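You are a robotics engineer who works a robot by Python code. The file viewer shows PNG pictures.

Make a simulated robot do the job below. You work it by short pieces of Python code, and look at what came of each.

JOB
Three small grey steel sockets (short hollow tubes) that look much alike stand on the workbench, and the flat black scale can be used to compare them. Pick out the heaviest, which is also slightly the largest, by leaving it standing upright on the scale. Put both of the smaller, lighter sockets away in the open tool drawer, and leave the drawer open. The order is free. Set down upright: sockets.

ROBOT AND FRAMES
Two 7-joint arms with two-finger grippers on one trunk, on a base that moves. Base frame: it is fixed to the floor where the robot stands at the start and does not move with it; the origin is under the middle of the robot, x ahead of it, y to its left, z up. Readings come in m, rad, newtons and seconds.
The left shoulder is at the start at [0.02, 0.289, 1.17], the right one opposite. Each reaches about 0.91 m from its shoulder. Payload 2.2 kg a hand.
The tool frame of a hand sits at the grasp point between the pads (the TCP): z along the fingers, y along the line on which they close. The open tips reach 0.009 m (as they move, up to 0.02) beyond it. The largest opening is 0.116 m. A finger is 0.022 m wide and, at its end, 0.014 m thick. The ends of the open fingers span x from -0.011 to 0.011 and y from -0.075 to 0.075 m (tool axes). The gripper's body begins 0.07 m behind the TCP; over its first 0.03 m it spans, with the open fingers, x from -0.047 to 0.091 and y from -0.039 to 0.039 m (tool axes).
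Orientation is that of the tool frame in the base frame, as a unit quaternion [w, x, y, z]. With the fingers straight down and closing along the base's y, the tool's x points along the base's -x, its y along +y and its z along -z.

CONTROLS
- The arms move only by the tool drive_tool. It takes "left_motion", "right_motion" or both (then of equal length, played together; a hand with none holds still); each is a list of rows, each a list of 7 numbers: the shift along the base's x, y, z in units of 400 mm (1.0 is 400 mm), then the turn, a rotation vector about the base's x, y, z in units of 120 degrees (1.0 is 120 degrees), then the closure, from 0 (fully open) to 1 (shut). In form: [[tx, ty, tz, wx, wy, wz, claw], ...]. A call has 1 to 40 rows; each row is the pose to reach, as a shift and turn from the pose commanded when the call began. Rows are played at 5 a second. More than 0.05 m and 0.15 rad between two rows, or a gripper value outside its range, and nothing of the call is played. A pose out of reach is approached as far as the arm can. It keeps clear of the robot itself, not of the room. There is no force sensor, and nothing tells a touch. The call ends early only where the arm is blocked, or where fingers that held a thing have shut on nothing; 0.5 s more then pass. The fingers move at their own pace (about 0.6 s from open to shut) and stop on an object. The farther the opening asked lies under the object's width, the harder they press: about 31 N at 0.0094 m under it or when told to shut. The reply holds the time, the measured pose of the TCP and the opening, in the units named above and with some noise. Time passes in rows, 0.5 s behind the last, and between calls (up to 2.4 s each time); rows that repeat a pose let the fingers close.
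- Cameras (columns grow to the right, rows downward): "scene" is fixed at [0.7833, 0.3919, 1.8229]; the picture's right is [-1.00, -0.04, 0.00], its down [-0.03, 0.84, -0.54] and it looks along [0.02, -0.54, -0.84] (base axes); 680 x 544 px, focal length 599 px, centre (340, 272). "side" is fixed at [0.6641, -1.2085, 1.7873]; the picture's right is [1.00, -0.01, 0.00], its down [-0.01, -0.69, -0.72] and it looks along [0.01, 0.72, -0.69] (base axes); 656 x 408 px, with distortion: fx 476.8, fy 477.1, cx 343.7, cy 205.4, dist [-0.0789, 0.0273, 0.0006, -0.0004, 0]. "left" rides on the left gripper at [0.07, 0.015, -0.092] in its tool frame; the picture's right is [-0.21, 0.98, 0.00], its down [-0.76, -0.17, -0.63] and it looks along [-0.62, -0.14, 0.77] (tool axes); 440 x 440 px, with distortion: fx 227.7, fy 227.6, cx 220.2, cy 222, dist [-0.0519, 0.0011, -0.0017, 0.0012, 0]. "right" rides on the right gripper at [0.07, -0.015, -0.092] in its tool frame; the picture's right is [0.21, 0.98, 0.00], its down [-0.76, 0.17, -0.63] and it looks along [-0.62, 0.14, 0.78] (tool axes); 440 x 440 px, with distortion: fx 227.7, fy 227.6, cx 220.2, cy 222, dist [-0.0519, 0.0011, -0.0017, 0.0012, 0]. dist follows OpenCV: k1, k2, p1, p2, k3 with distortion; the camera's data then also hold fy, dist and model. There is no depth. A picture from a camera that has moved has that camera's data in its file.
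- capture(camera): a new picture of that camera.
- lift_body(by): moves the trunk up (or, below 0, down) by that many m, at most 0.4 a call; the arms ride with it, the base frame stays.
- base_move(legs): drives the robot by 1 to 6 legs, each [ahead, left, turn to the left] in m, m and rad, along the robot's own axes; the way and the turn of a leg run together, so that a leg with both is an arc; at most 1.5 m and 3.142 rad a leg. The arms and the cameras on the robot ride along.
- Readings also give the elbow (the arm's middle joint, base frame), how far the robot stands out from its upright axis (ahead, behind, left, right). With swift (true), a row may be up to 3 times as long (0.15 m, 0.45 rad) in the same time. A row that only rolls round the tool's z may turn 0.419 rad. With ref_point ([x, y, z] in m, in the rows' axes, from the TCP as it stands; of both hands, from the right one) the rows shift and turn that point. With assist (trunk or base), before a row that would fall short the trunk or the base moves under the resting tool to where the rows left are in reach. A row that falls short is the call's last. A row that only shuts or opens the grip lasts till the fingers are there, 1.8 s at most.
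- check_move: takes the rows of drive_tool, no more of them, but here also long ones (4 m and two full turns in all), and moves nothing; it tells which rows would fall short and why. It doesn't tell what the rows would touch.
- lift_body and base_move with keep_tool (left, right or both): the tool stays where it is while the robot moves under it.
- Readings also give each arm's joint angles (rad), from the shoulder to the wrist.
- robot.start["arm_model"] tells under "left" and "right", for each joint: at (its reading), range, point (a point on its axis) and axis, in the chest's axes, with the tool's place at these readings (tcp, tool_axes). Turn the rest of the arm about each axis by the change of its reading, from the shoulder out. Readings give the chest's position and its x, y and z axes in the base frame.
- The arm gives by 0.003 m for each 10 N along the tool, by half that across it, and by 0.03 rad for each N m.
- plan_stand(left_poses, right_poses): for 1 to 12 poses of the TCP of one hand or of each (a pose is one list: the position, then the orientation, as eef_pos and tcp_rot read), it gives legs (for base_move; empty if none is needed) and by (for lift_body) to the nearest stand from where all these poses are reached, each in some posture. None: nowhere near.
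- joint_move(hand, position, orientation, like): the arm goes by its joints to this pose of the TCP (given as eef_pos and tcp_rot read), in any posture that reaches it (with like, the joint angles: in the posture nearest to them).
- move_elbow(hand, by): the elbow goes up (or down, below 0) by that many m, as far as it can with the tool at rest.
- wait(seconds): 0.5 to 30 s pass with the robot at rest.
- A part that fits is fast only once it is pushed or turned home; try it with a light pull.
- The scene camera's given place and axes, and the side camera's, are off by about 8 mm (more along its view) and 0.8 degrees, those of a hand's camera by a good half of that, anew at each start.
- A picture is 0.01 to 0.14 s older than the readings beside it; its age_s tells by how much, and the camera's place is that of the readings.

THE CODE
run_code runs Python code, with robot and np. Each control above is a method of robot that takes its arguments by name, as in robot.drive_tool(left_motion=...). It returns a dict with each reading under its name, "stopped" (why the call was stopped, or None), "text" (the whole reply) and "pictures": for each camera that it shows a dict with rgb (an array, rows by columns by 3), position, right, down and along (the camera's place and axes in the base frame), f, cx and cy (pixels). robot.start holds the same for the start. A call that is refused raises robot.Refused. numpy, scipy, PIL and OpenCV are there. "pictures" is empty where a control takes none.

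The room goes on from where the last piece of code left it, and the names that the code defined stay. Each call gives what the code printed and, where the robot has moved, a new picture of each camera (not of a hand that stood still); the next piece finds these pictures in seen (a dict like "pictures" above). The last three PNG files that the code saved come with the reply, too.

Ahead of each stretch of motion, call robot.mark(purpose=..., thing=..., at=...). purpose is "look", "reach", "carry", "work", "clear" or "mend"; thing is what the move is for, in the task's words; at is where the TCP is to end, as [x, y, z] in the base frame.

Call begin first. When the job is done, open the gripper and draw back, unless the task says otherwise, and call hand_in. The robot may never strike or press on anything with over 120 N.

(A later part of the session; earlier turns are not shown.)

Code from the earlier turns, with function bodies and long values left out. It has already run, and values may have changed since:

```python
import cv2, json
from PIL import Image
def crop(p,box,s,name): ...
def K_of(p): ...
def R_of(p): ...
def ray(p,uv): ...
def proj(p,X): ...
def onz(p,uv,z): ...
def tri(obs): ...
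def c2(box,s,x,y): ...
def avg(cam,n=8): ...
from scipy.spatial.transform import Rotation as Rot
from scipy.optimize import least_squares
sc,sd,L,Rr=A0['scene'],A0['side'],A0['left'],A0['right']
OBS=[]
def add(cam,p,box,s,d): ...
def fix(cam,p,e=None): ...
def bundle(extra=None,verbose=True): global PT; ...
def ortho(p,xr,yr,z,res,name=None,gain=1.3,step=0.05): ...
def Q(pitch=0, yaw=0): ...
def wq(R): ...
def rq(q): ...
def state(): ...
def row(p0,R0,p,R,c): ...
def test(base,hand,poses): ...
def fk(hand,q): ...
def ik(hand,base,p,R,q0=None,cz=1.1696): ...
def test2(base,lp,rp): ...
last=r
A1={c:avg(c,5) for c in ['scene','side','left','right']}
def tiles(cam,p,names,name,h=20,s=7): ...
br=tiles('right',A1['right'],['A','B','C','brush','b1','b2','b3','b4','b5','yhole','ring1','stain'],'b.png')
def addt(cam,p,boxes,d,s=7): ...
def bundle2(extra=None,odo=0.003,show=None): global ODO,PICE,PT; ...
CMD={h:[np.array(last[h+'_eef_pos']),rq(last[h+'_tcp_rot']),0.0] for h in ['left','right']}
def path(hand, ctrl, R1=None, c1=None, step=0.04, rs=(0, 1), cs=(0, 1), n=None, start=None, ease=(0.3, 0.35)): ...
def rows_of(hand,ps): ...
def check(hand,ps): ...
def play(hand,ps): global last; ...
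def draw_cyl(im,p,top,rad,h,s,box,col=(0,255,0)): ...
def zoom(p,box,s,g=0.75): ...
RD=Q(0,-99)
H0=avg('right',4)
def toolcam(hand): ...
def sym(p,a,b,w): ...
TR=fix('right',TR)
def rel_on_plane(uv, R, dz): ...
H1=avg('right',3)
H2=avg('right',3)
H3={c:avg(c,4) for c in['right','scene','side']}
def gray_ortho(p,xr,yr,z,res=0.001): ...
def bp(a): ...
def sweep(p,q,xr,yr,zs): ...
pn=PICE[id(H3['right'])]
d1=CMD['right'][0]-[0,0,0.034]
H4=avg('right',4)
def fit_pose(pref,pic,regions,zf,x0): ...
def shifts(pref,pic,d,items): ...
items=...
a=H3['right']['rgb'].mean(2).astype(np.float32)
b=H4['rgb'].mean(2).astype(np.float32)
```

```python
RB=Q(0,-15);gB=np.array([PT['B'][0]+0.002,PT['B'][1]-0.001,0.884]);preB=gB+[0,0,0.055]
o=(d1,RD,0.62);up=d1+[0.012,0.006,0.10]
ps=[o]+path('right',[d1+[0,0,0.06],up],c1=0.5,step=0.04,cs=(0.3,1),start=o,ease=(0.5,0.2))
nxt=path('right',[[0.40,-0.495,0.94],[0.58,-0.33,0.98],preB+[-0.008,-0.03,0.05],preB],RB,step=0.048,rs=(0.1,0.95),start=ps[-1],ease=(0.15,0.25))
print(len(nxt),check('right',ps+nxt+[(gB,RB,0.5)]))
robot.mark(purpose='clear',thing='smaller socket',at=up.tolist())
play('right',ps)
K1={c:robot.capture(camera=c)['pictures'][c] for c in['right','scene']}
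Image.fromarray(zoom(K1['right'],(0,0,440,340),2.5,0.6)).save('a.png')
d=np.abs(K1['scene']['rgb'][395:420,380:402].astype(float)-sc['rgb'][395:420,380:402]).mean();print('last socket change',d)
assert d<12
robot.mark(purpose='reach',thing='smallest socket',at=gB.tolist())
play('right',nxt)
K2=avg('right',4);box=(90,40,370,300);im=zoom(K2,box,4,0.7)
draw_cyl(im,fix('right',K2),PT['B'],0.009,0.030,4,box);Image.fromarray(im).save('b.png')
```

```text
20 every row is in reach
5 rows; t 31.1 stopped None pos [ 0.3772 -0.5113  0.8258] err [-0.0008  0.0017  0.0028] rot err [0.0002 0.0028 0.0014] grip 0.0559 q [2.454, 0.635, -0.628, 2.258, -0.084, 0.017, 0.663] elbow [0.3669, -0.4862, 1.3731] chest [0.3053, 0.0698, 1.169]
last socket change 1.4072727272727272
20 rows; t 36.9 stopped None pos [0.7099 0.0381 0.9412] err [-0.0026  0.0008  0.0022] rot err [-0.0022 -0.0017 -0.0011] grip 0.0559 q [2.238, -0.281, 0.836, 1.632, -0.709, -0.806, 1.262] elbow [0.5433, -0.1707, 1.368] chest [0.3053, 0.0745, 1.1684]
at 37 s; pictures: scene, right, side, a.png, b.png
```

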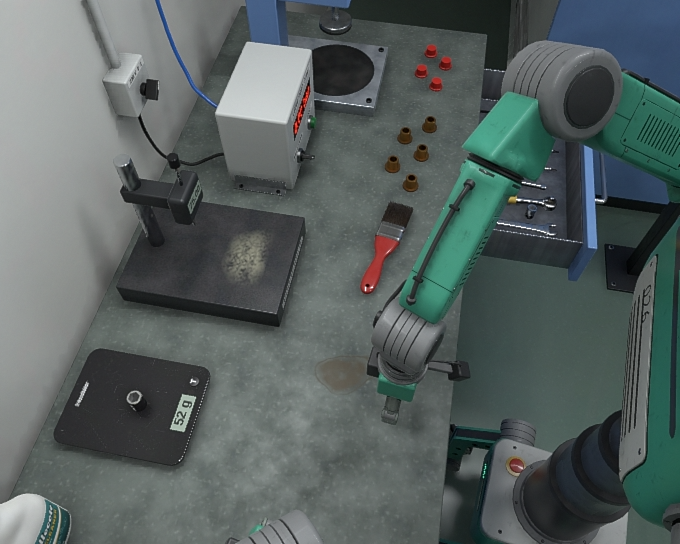

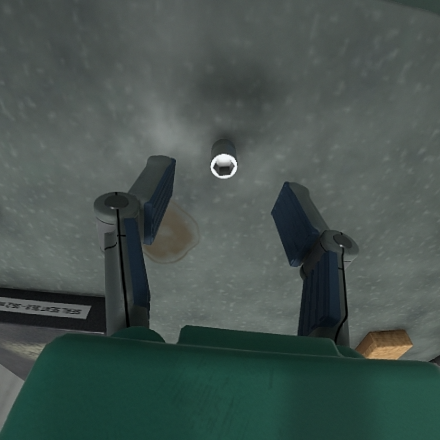

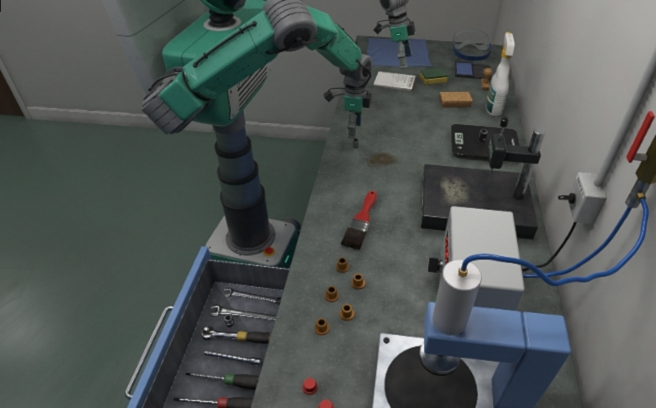

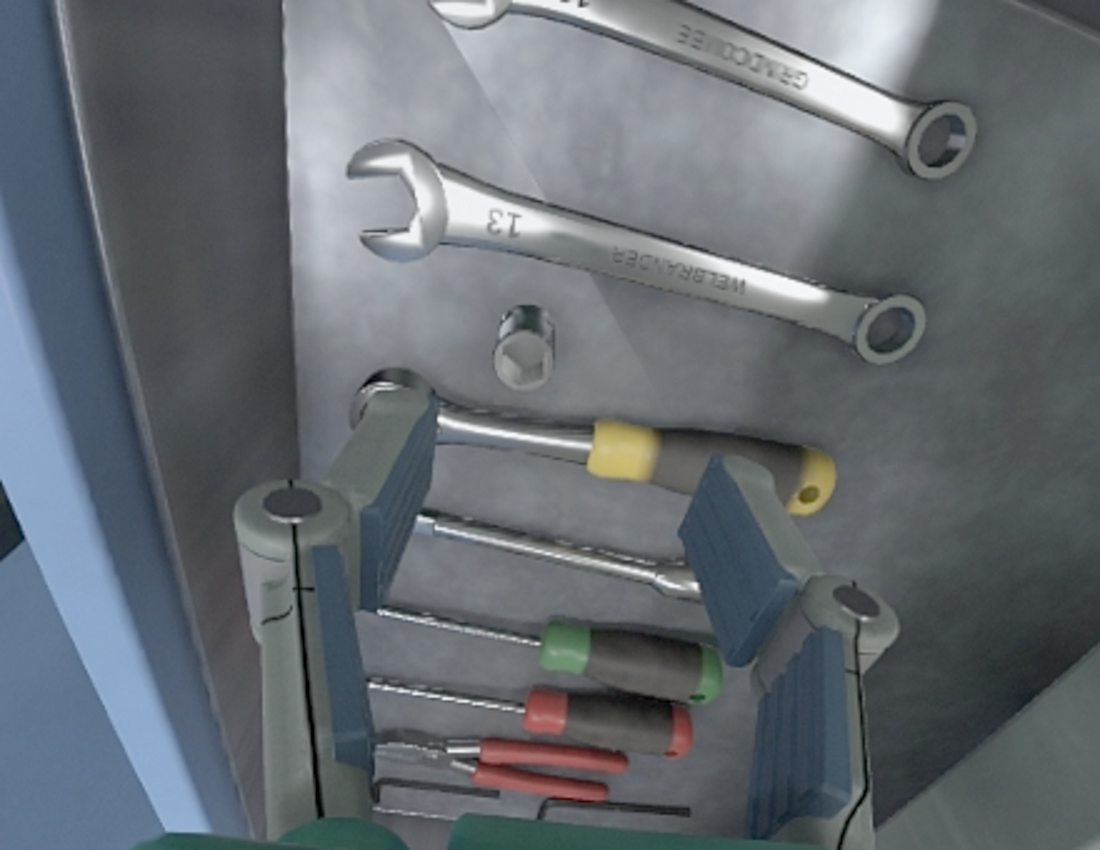

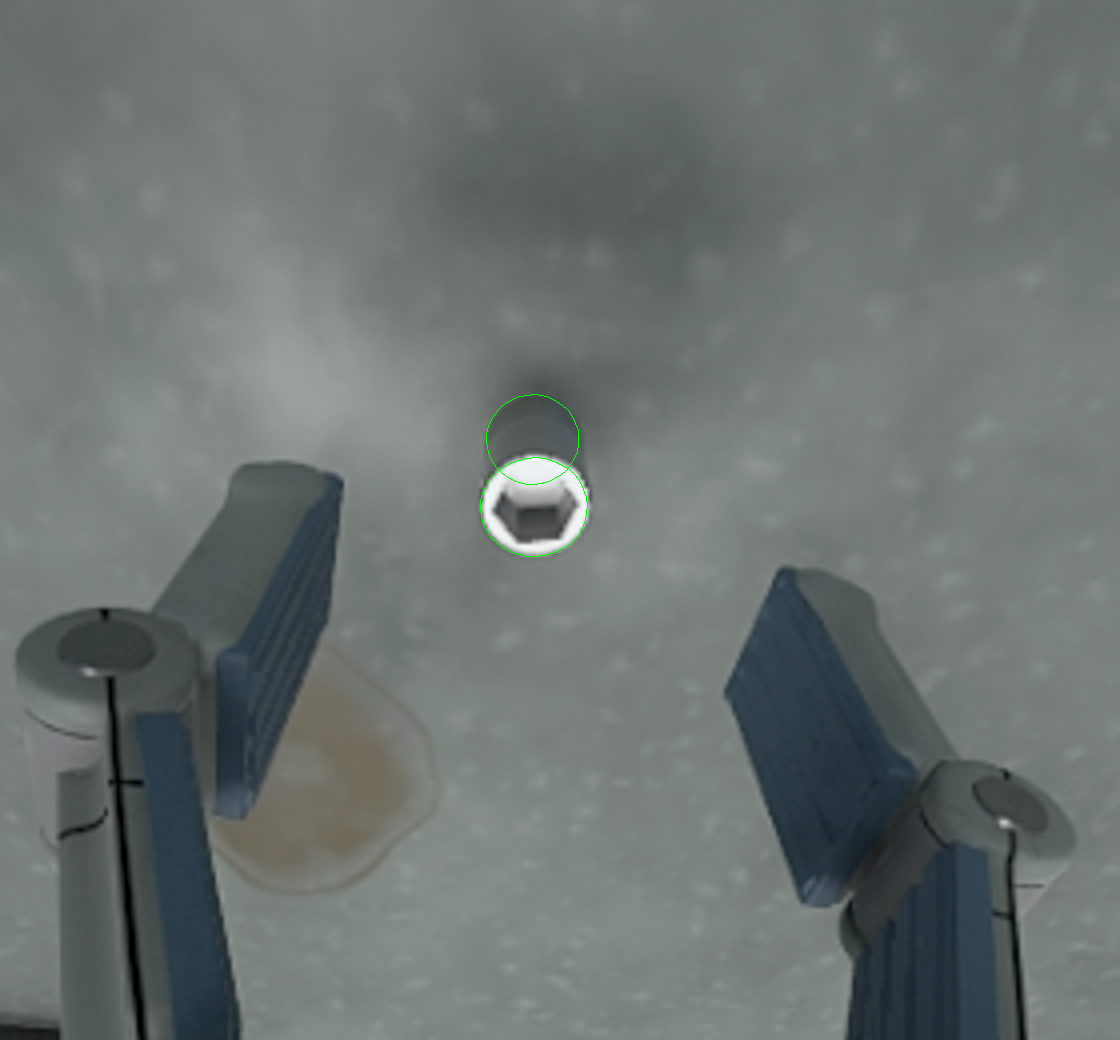

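```python
R0=rq(last['right_tcp_rot'])
off=rel_on_plane(c2((90,40),4,535,507),R0,PT['B'][2]-0.9412);print(off,K2['position'])
assert np.linalg.norm(off[:2])<0.008
gB=CMD['right'][0]+[off[0]-0.0008,off[1]-0.0004,-0.055];print(gB)
robot.mark(purpose='reach',thing='smallest socket',at=gB.tolist())
ps=path('right',[gB+[0,0,0.03],gB],step=0.018,ease=(0.25,0.55))
play('right',ps+[(gB,RB,1.0)]);
K3=avg('right',3)
im=zoom(K3,(120,120,340,290),5,0.6)
draw_cyl(im,TR,[0,0,0.0265],0.009,0.030,5,(120,120));Image.fromarray(im).save('a.png')
print(K3['position'],H2['position'])
p=fix('right',K1['right']);print('C in drawer',onz(p,c2((0,0),2.5,522,361),0.6985+0.0325),d1)
print('wrench edge',[onz(p,c2((0,0),2.5,*uv),0.701) for uv in[(650,281),(750,308),(850,341)]])
print('handle edge',[onz(p,c2((0,0),2.5,*uv),0.706) for uv in[(620,420),(720,431),(800,444)]])
```

```text
[ 0.0021 -0.0018 -0.0528] [0.6369 0.0425 1.0327]
[0.7137 0.0351 0.884 ]
6 rows; t 39.3 stopped None pos [0.7095 0.0348 0.8874] err [-0.0042 -0.0003  0.0034] rot err [0.0005 0.004  0.0012] grip 0.0143 q [2.087, -0.276, 0.824, 1.611, -0.888, -0.784, 1.367] elbow [0.5725, -0.1811, 1.3186] chest [0.3055, 0.0744, 1.1683]
[0.6397 0.0365 0.9808] [ 0.5926 -0.1358  0.9785]
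C in drawer [ 0.365  -0.5171  0.731 ] [ 0.366 -0.519  0.723]
wrench edge [array([ 0.4082, -0.4964,  0.701 ]), array([ 0.4461, -0.5028,  0.701 ]), array([ 0.4875, -0.5116,  0.701 ])]
handle edge [array([ 0.4041, -0.5478,  0.706 ]), array([ 0.4454, -0.5498,  0.706 ]), array([ 0.4802, -0.5532,  0.706 ])]
at 39 s; pictures: scene, right, side, a.png
```

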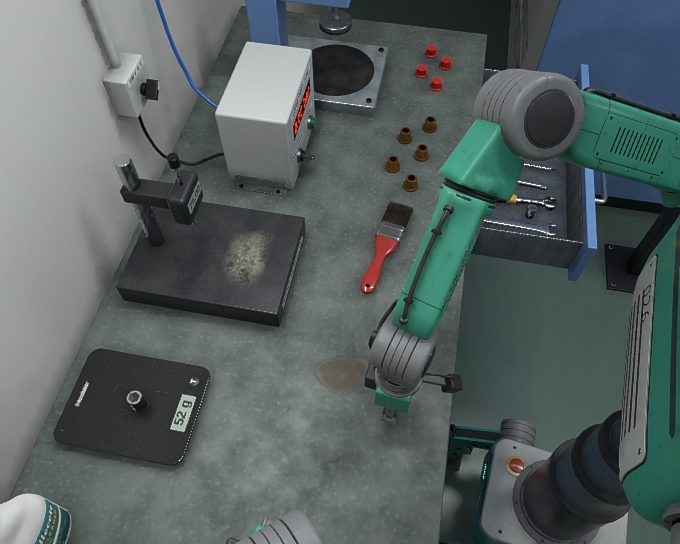

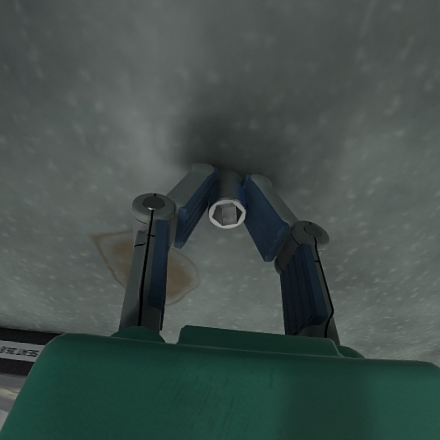

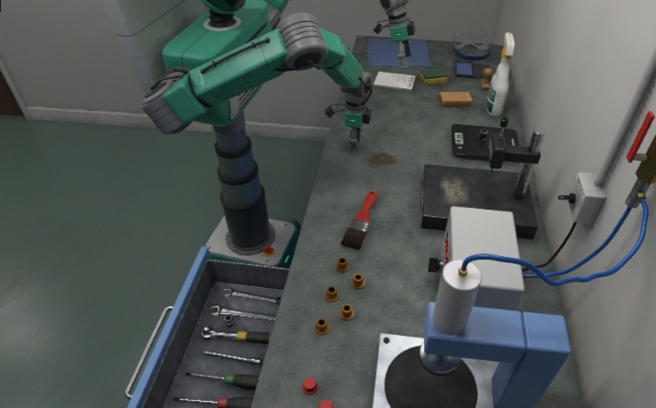

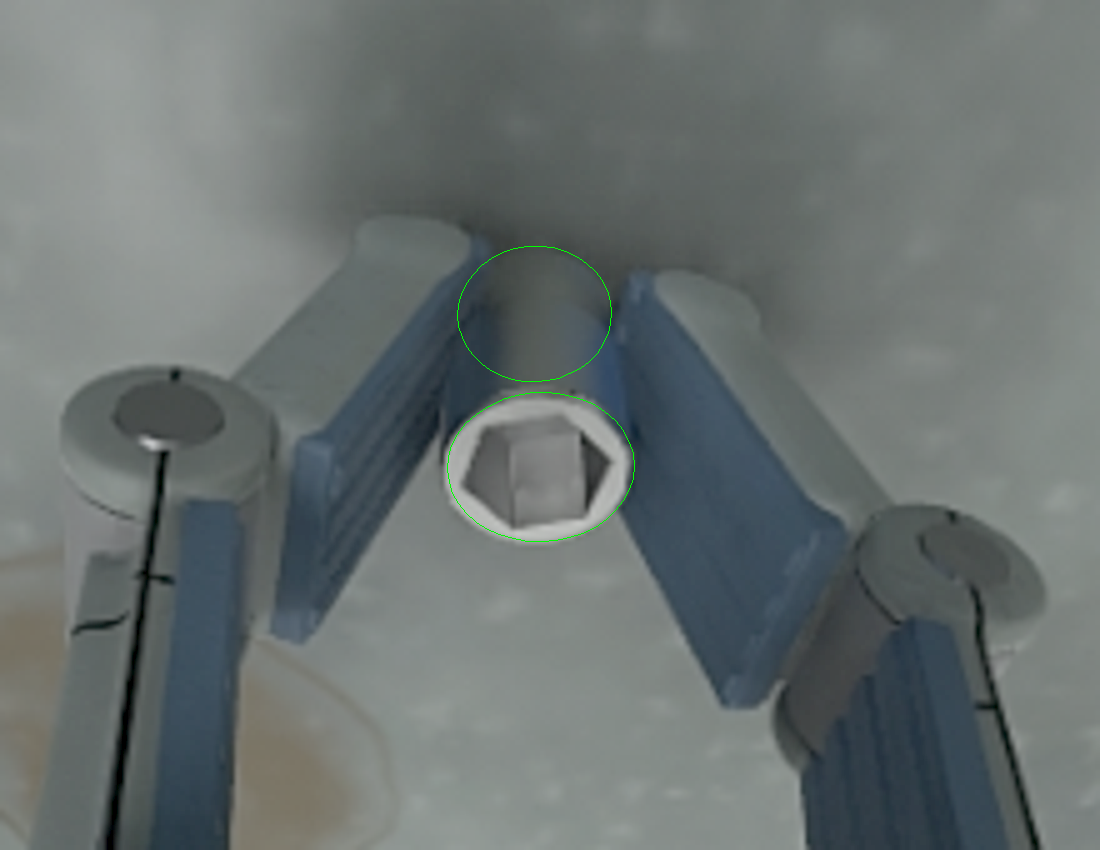

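```python
d2=np.array([0.433,-0.5255,0.7232])
robot.mark(purpose='carry',thing='smallest socket',at=d2.tolist())
ps=path('right',[gB+[0,0,0.07],[0.56,-0.32,0.96],[d2[0]-0.004,d2[1],0.95],d2],RD,step=0.047,rs=(0.05,0.76),ease=(0.17,0.36))
print(np.array([p[0] for p in ps]))
play('right',ps);
K4=avg('right',4)
Image.fromarray(np.hstack([zoom(h,(160,130,300,260),4,0.6) for h in[K3,K4]])).save('a.png')
print(K4['position'],H4['position'])
p=fix('right',K4)
print(shifts(pn,K4,p['position']-pn['position'],[((0.3555,-0.481,0.702),0.007),((0.40,-0.4875,0.703),0.006),((0.437,-0.493,0.704),0.006),(tuple(PT['ring']),0.013),(tuple(PT['yhole']),0.009)]))
```

```text
[[ 0.7135  0.0345  0.8922]
 [ 0.7109  0.0285  0.9086]
 [ 0.703   0.0103  0.927 ]
 [ 0.6896 -0.0207  0.9414]
 [ 0.6733 -0.0583  0.9503]
 [ 0.6567 -0.0966  0.9549]
 [ 0.64   -0.1352  0.9568]
 [ 0.6232 -0.1737  0.9575]
 [ 0.6059 -0.212   0.9579]
 [ 0.5881 -0.2501  0.9581]
 [ 0.5696 -0.2878  0.9581]
 [ 0.5505 -0.3252  0.9578]
 [ 0.5305 -0.3622  0.9571]
 [ 0.5094 -0.3986  0.956 ]
 [ 0.4872 -0.4342  0.9537]
 [ 0.4664 -0.4672  0.939 ]
 [ 0.4509 -0.4922  0.9095]
 [ 0.4419 -0.5074  0.8744]
 [ 0.437  -0.5159  0.8409]
 [ 0.4345 -0.5207  0.811 ]
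 [ 0.4333 -0.5233  0.7853]
 [ 0.4329 -0.5246  0.7639]
 [ 0.4328 -0.5252  0.747 ]
 [ 0.4328 -0.5254  0.7346]
 [ 0.4329 -0.5255  0.7266]
 [ 0.433  -0.5255  0.7232]]
26 rows; t 45.5 stopped None pos [ 0.429  -0.524   0.7256] err [-0.004   0.0015  0.0024] rot err [-0.0013  0.0015 -0.0015] grip 0.0143 q [2.002, 0.571, -0.377, 1.993, -1.105, 0.14, 1.883] elbow [0.4568, -0.4893, 1.2727] chest [0.3046, 0.0704, 1.1704]
[ 0.4261 -0.4512  0.8179] [ 0.3601 -0.4469  0.8179]
[-0.0002  0.0008  0.    ] 0.86
[0.0004 0.0008 0.    ] 0.78
[0.0008 0.0014 0.    ] 0.69
[0.0016 0.0016 0.    ] 0.3
[-0.001   0.0014  0.    ] 0.13
(array([ 0.0656, -0.0059, -0.0332]), array([ 0.4681, -0.9392, -0.1321, -0.8403, -0.5962,  0.5015, -1.7923,
        0.8078,  2.4395,  0.8364]))
at 46 s; pictures: scene, right, side, a.png
```

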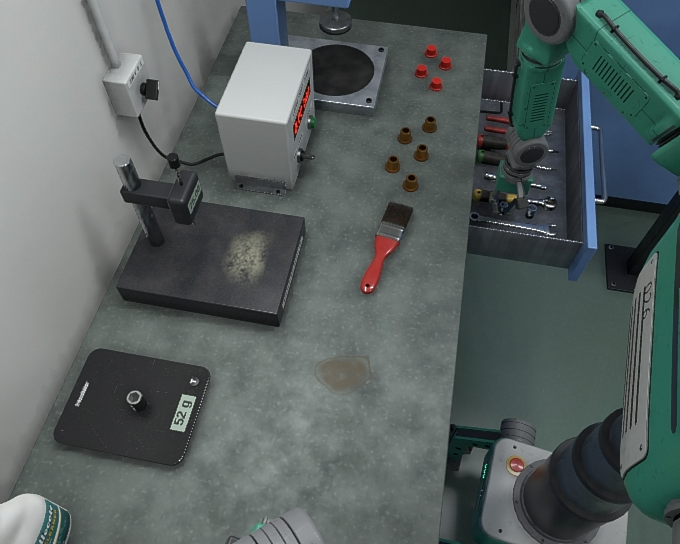

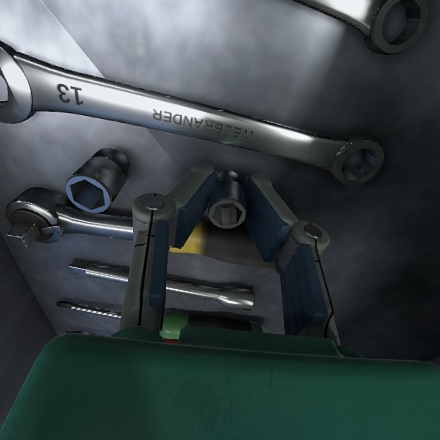

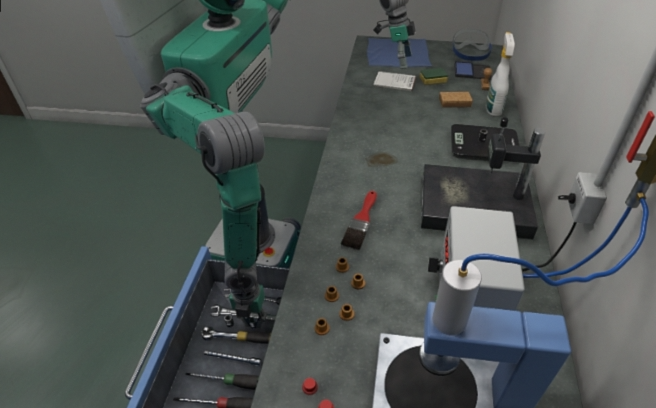

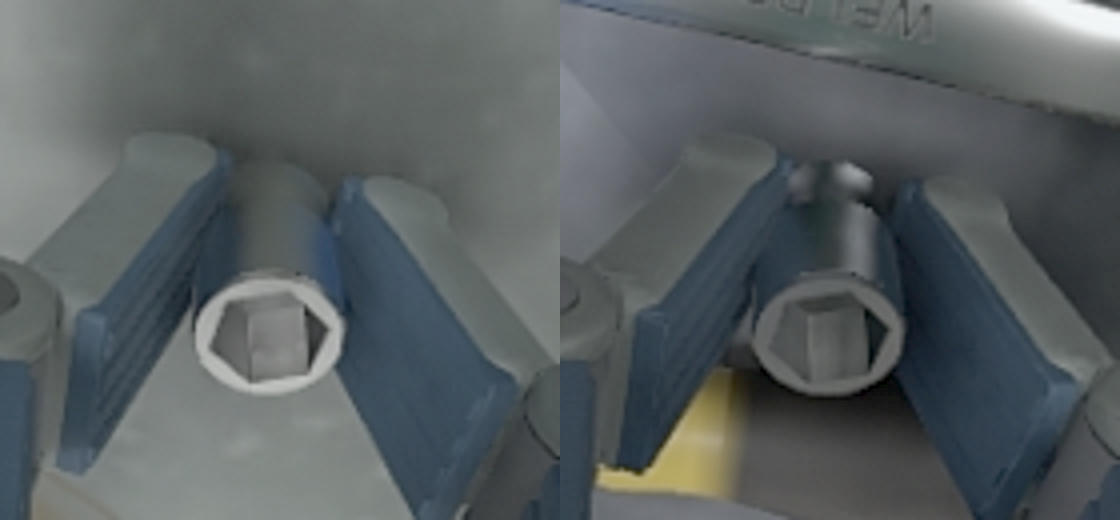

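```python
o=(d2,RD,0.66);up=np.array([0.435,-0.525,0.94])
robot.mark(purpose='clear',thing='smallest socket',at=up.tolist())
play('right',[o]+path('right',[d2+[-0.003,0,0.1],up],c1=0.0,step=0.042,cs=(0.65,1),start=o,ease=(0.4,0.35)));
F={c:avg(c,4) for c in['right','scene','side']}
Image.fromarray(zoom(F['right'],(100,20,340,220),4,0.6)).save('a.png')
Image.fromarray(np.hstack([zoom(q,(170,250,310,400),4,0.6) for q in[sd,F['side']]])).save('b.png')
Image.fromarray(np.clip(np.abs(F['scene']['rgb'].astype(int)-sc['rgb'])*3,0,255).astype(np.uint8)).save('c.png')
```

```text
9 rows; t 48.2 stopped None pos [ 0.4342 -0.5221  0.9427] err [-0.0008  0.0029  0.0027] rot err [-0.003  -0.0026 -0.0002] grip 0.1142 q [2.904, 0.635, -0.562, 2.229, -0.871, -0.49, 1.497] elbow [0.2656, -0.4572, 1.4407] chest [0.304, 0.0709, 1.1697]
at 48 s; pictures: scene, right, side, a.png, b.png, c.png
```

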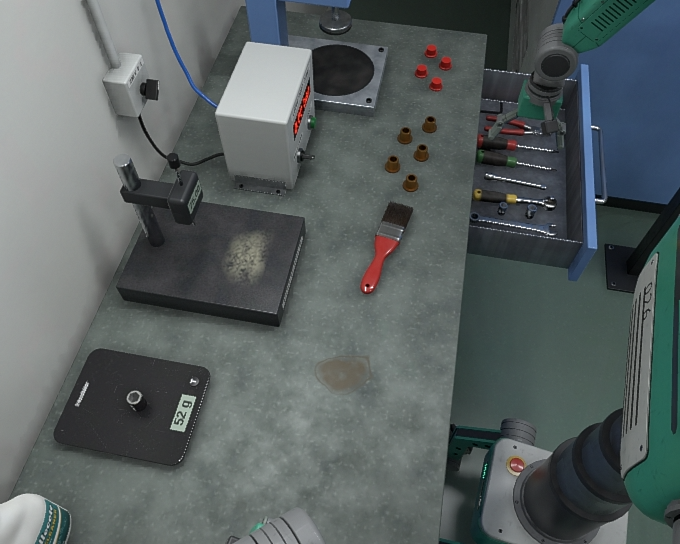

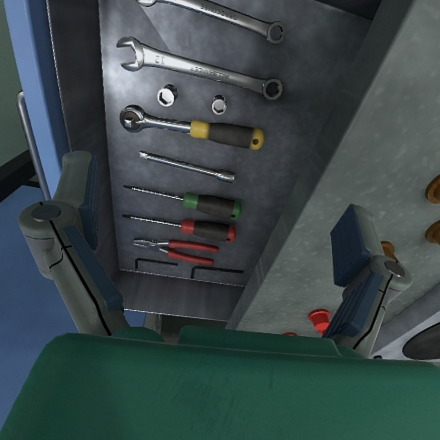

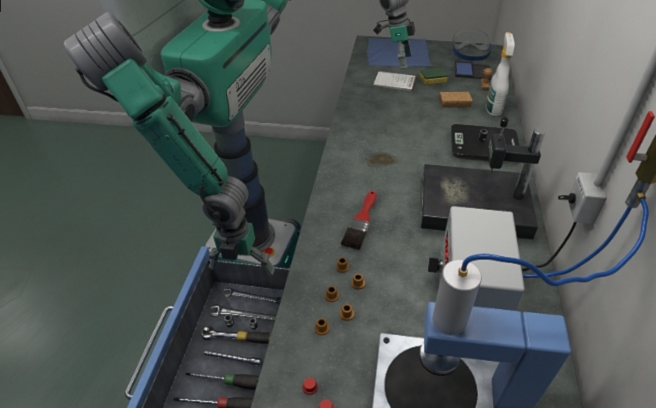

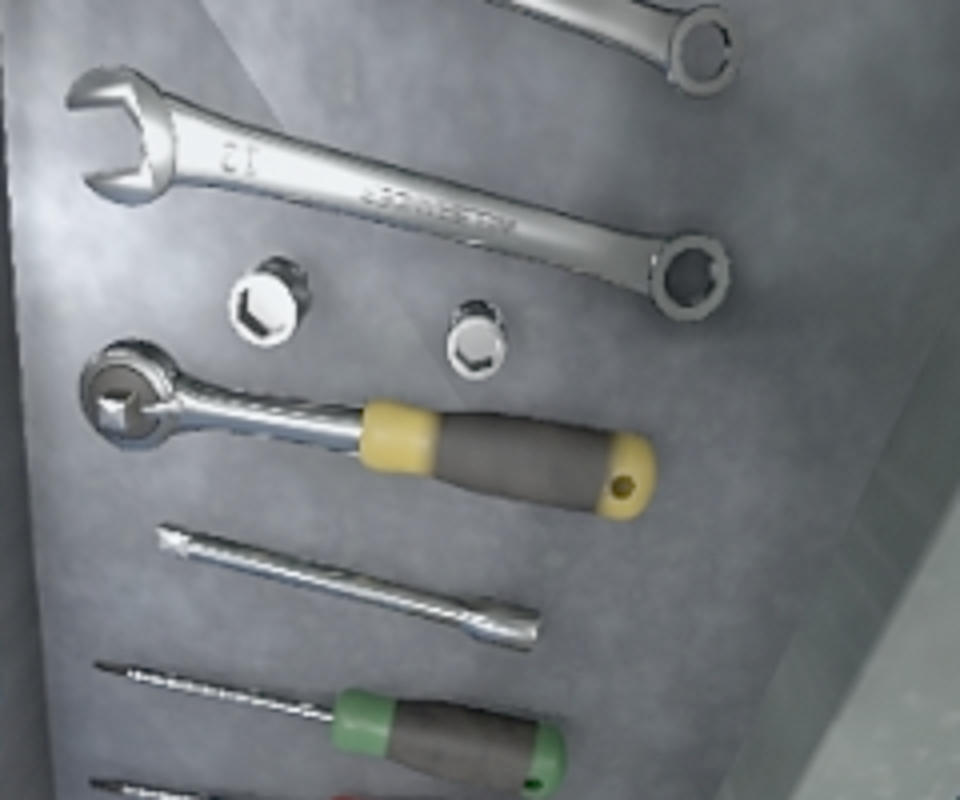

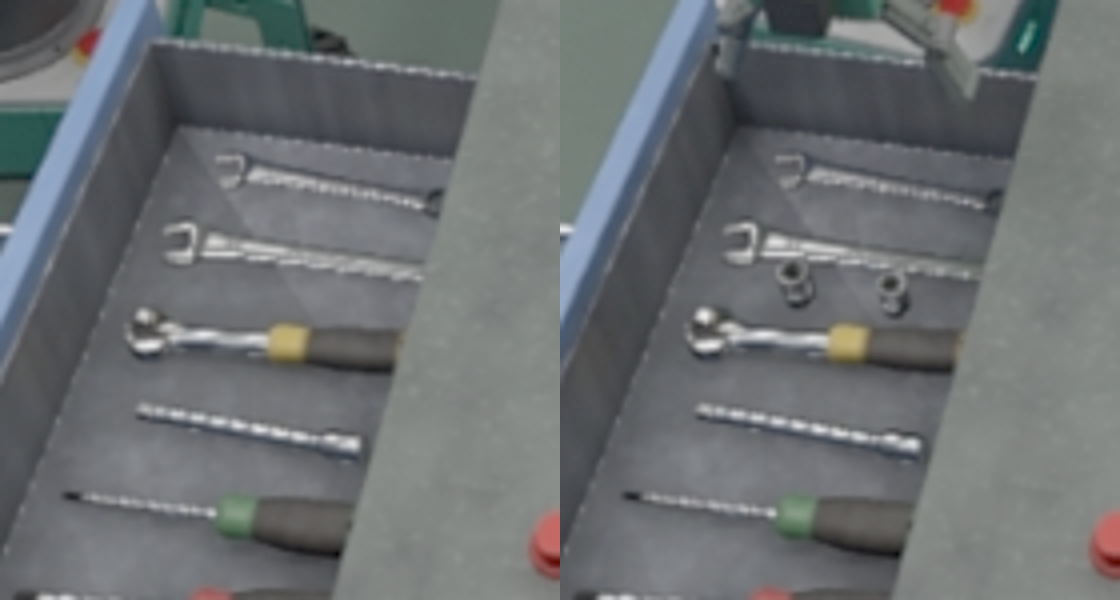

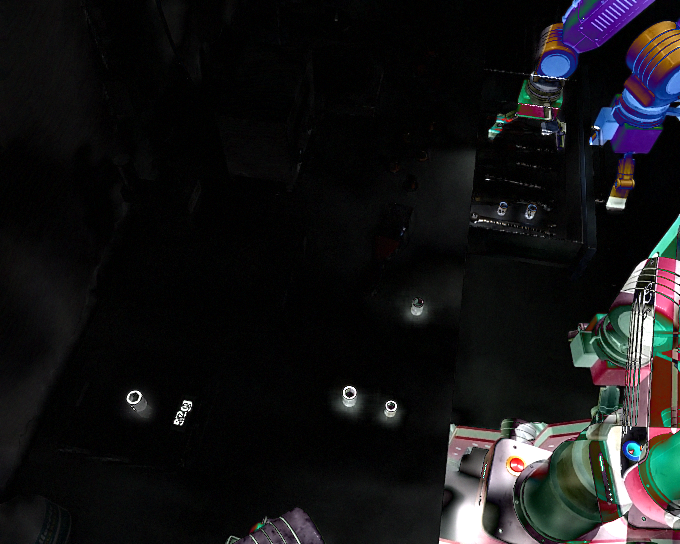

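Request:
hand_in()

```text
Handed in.
```

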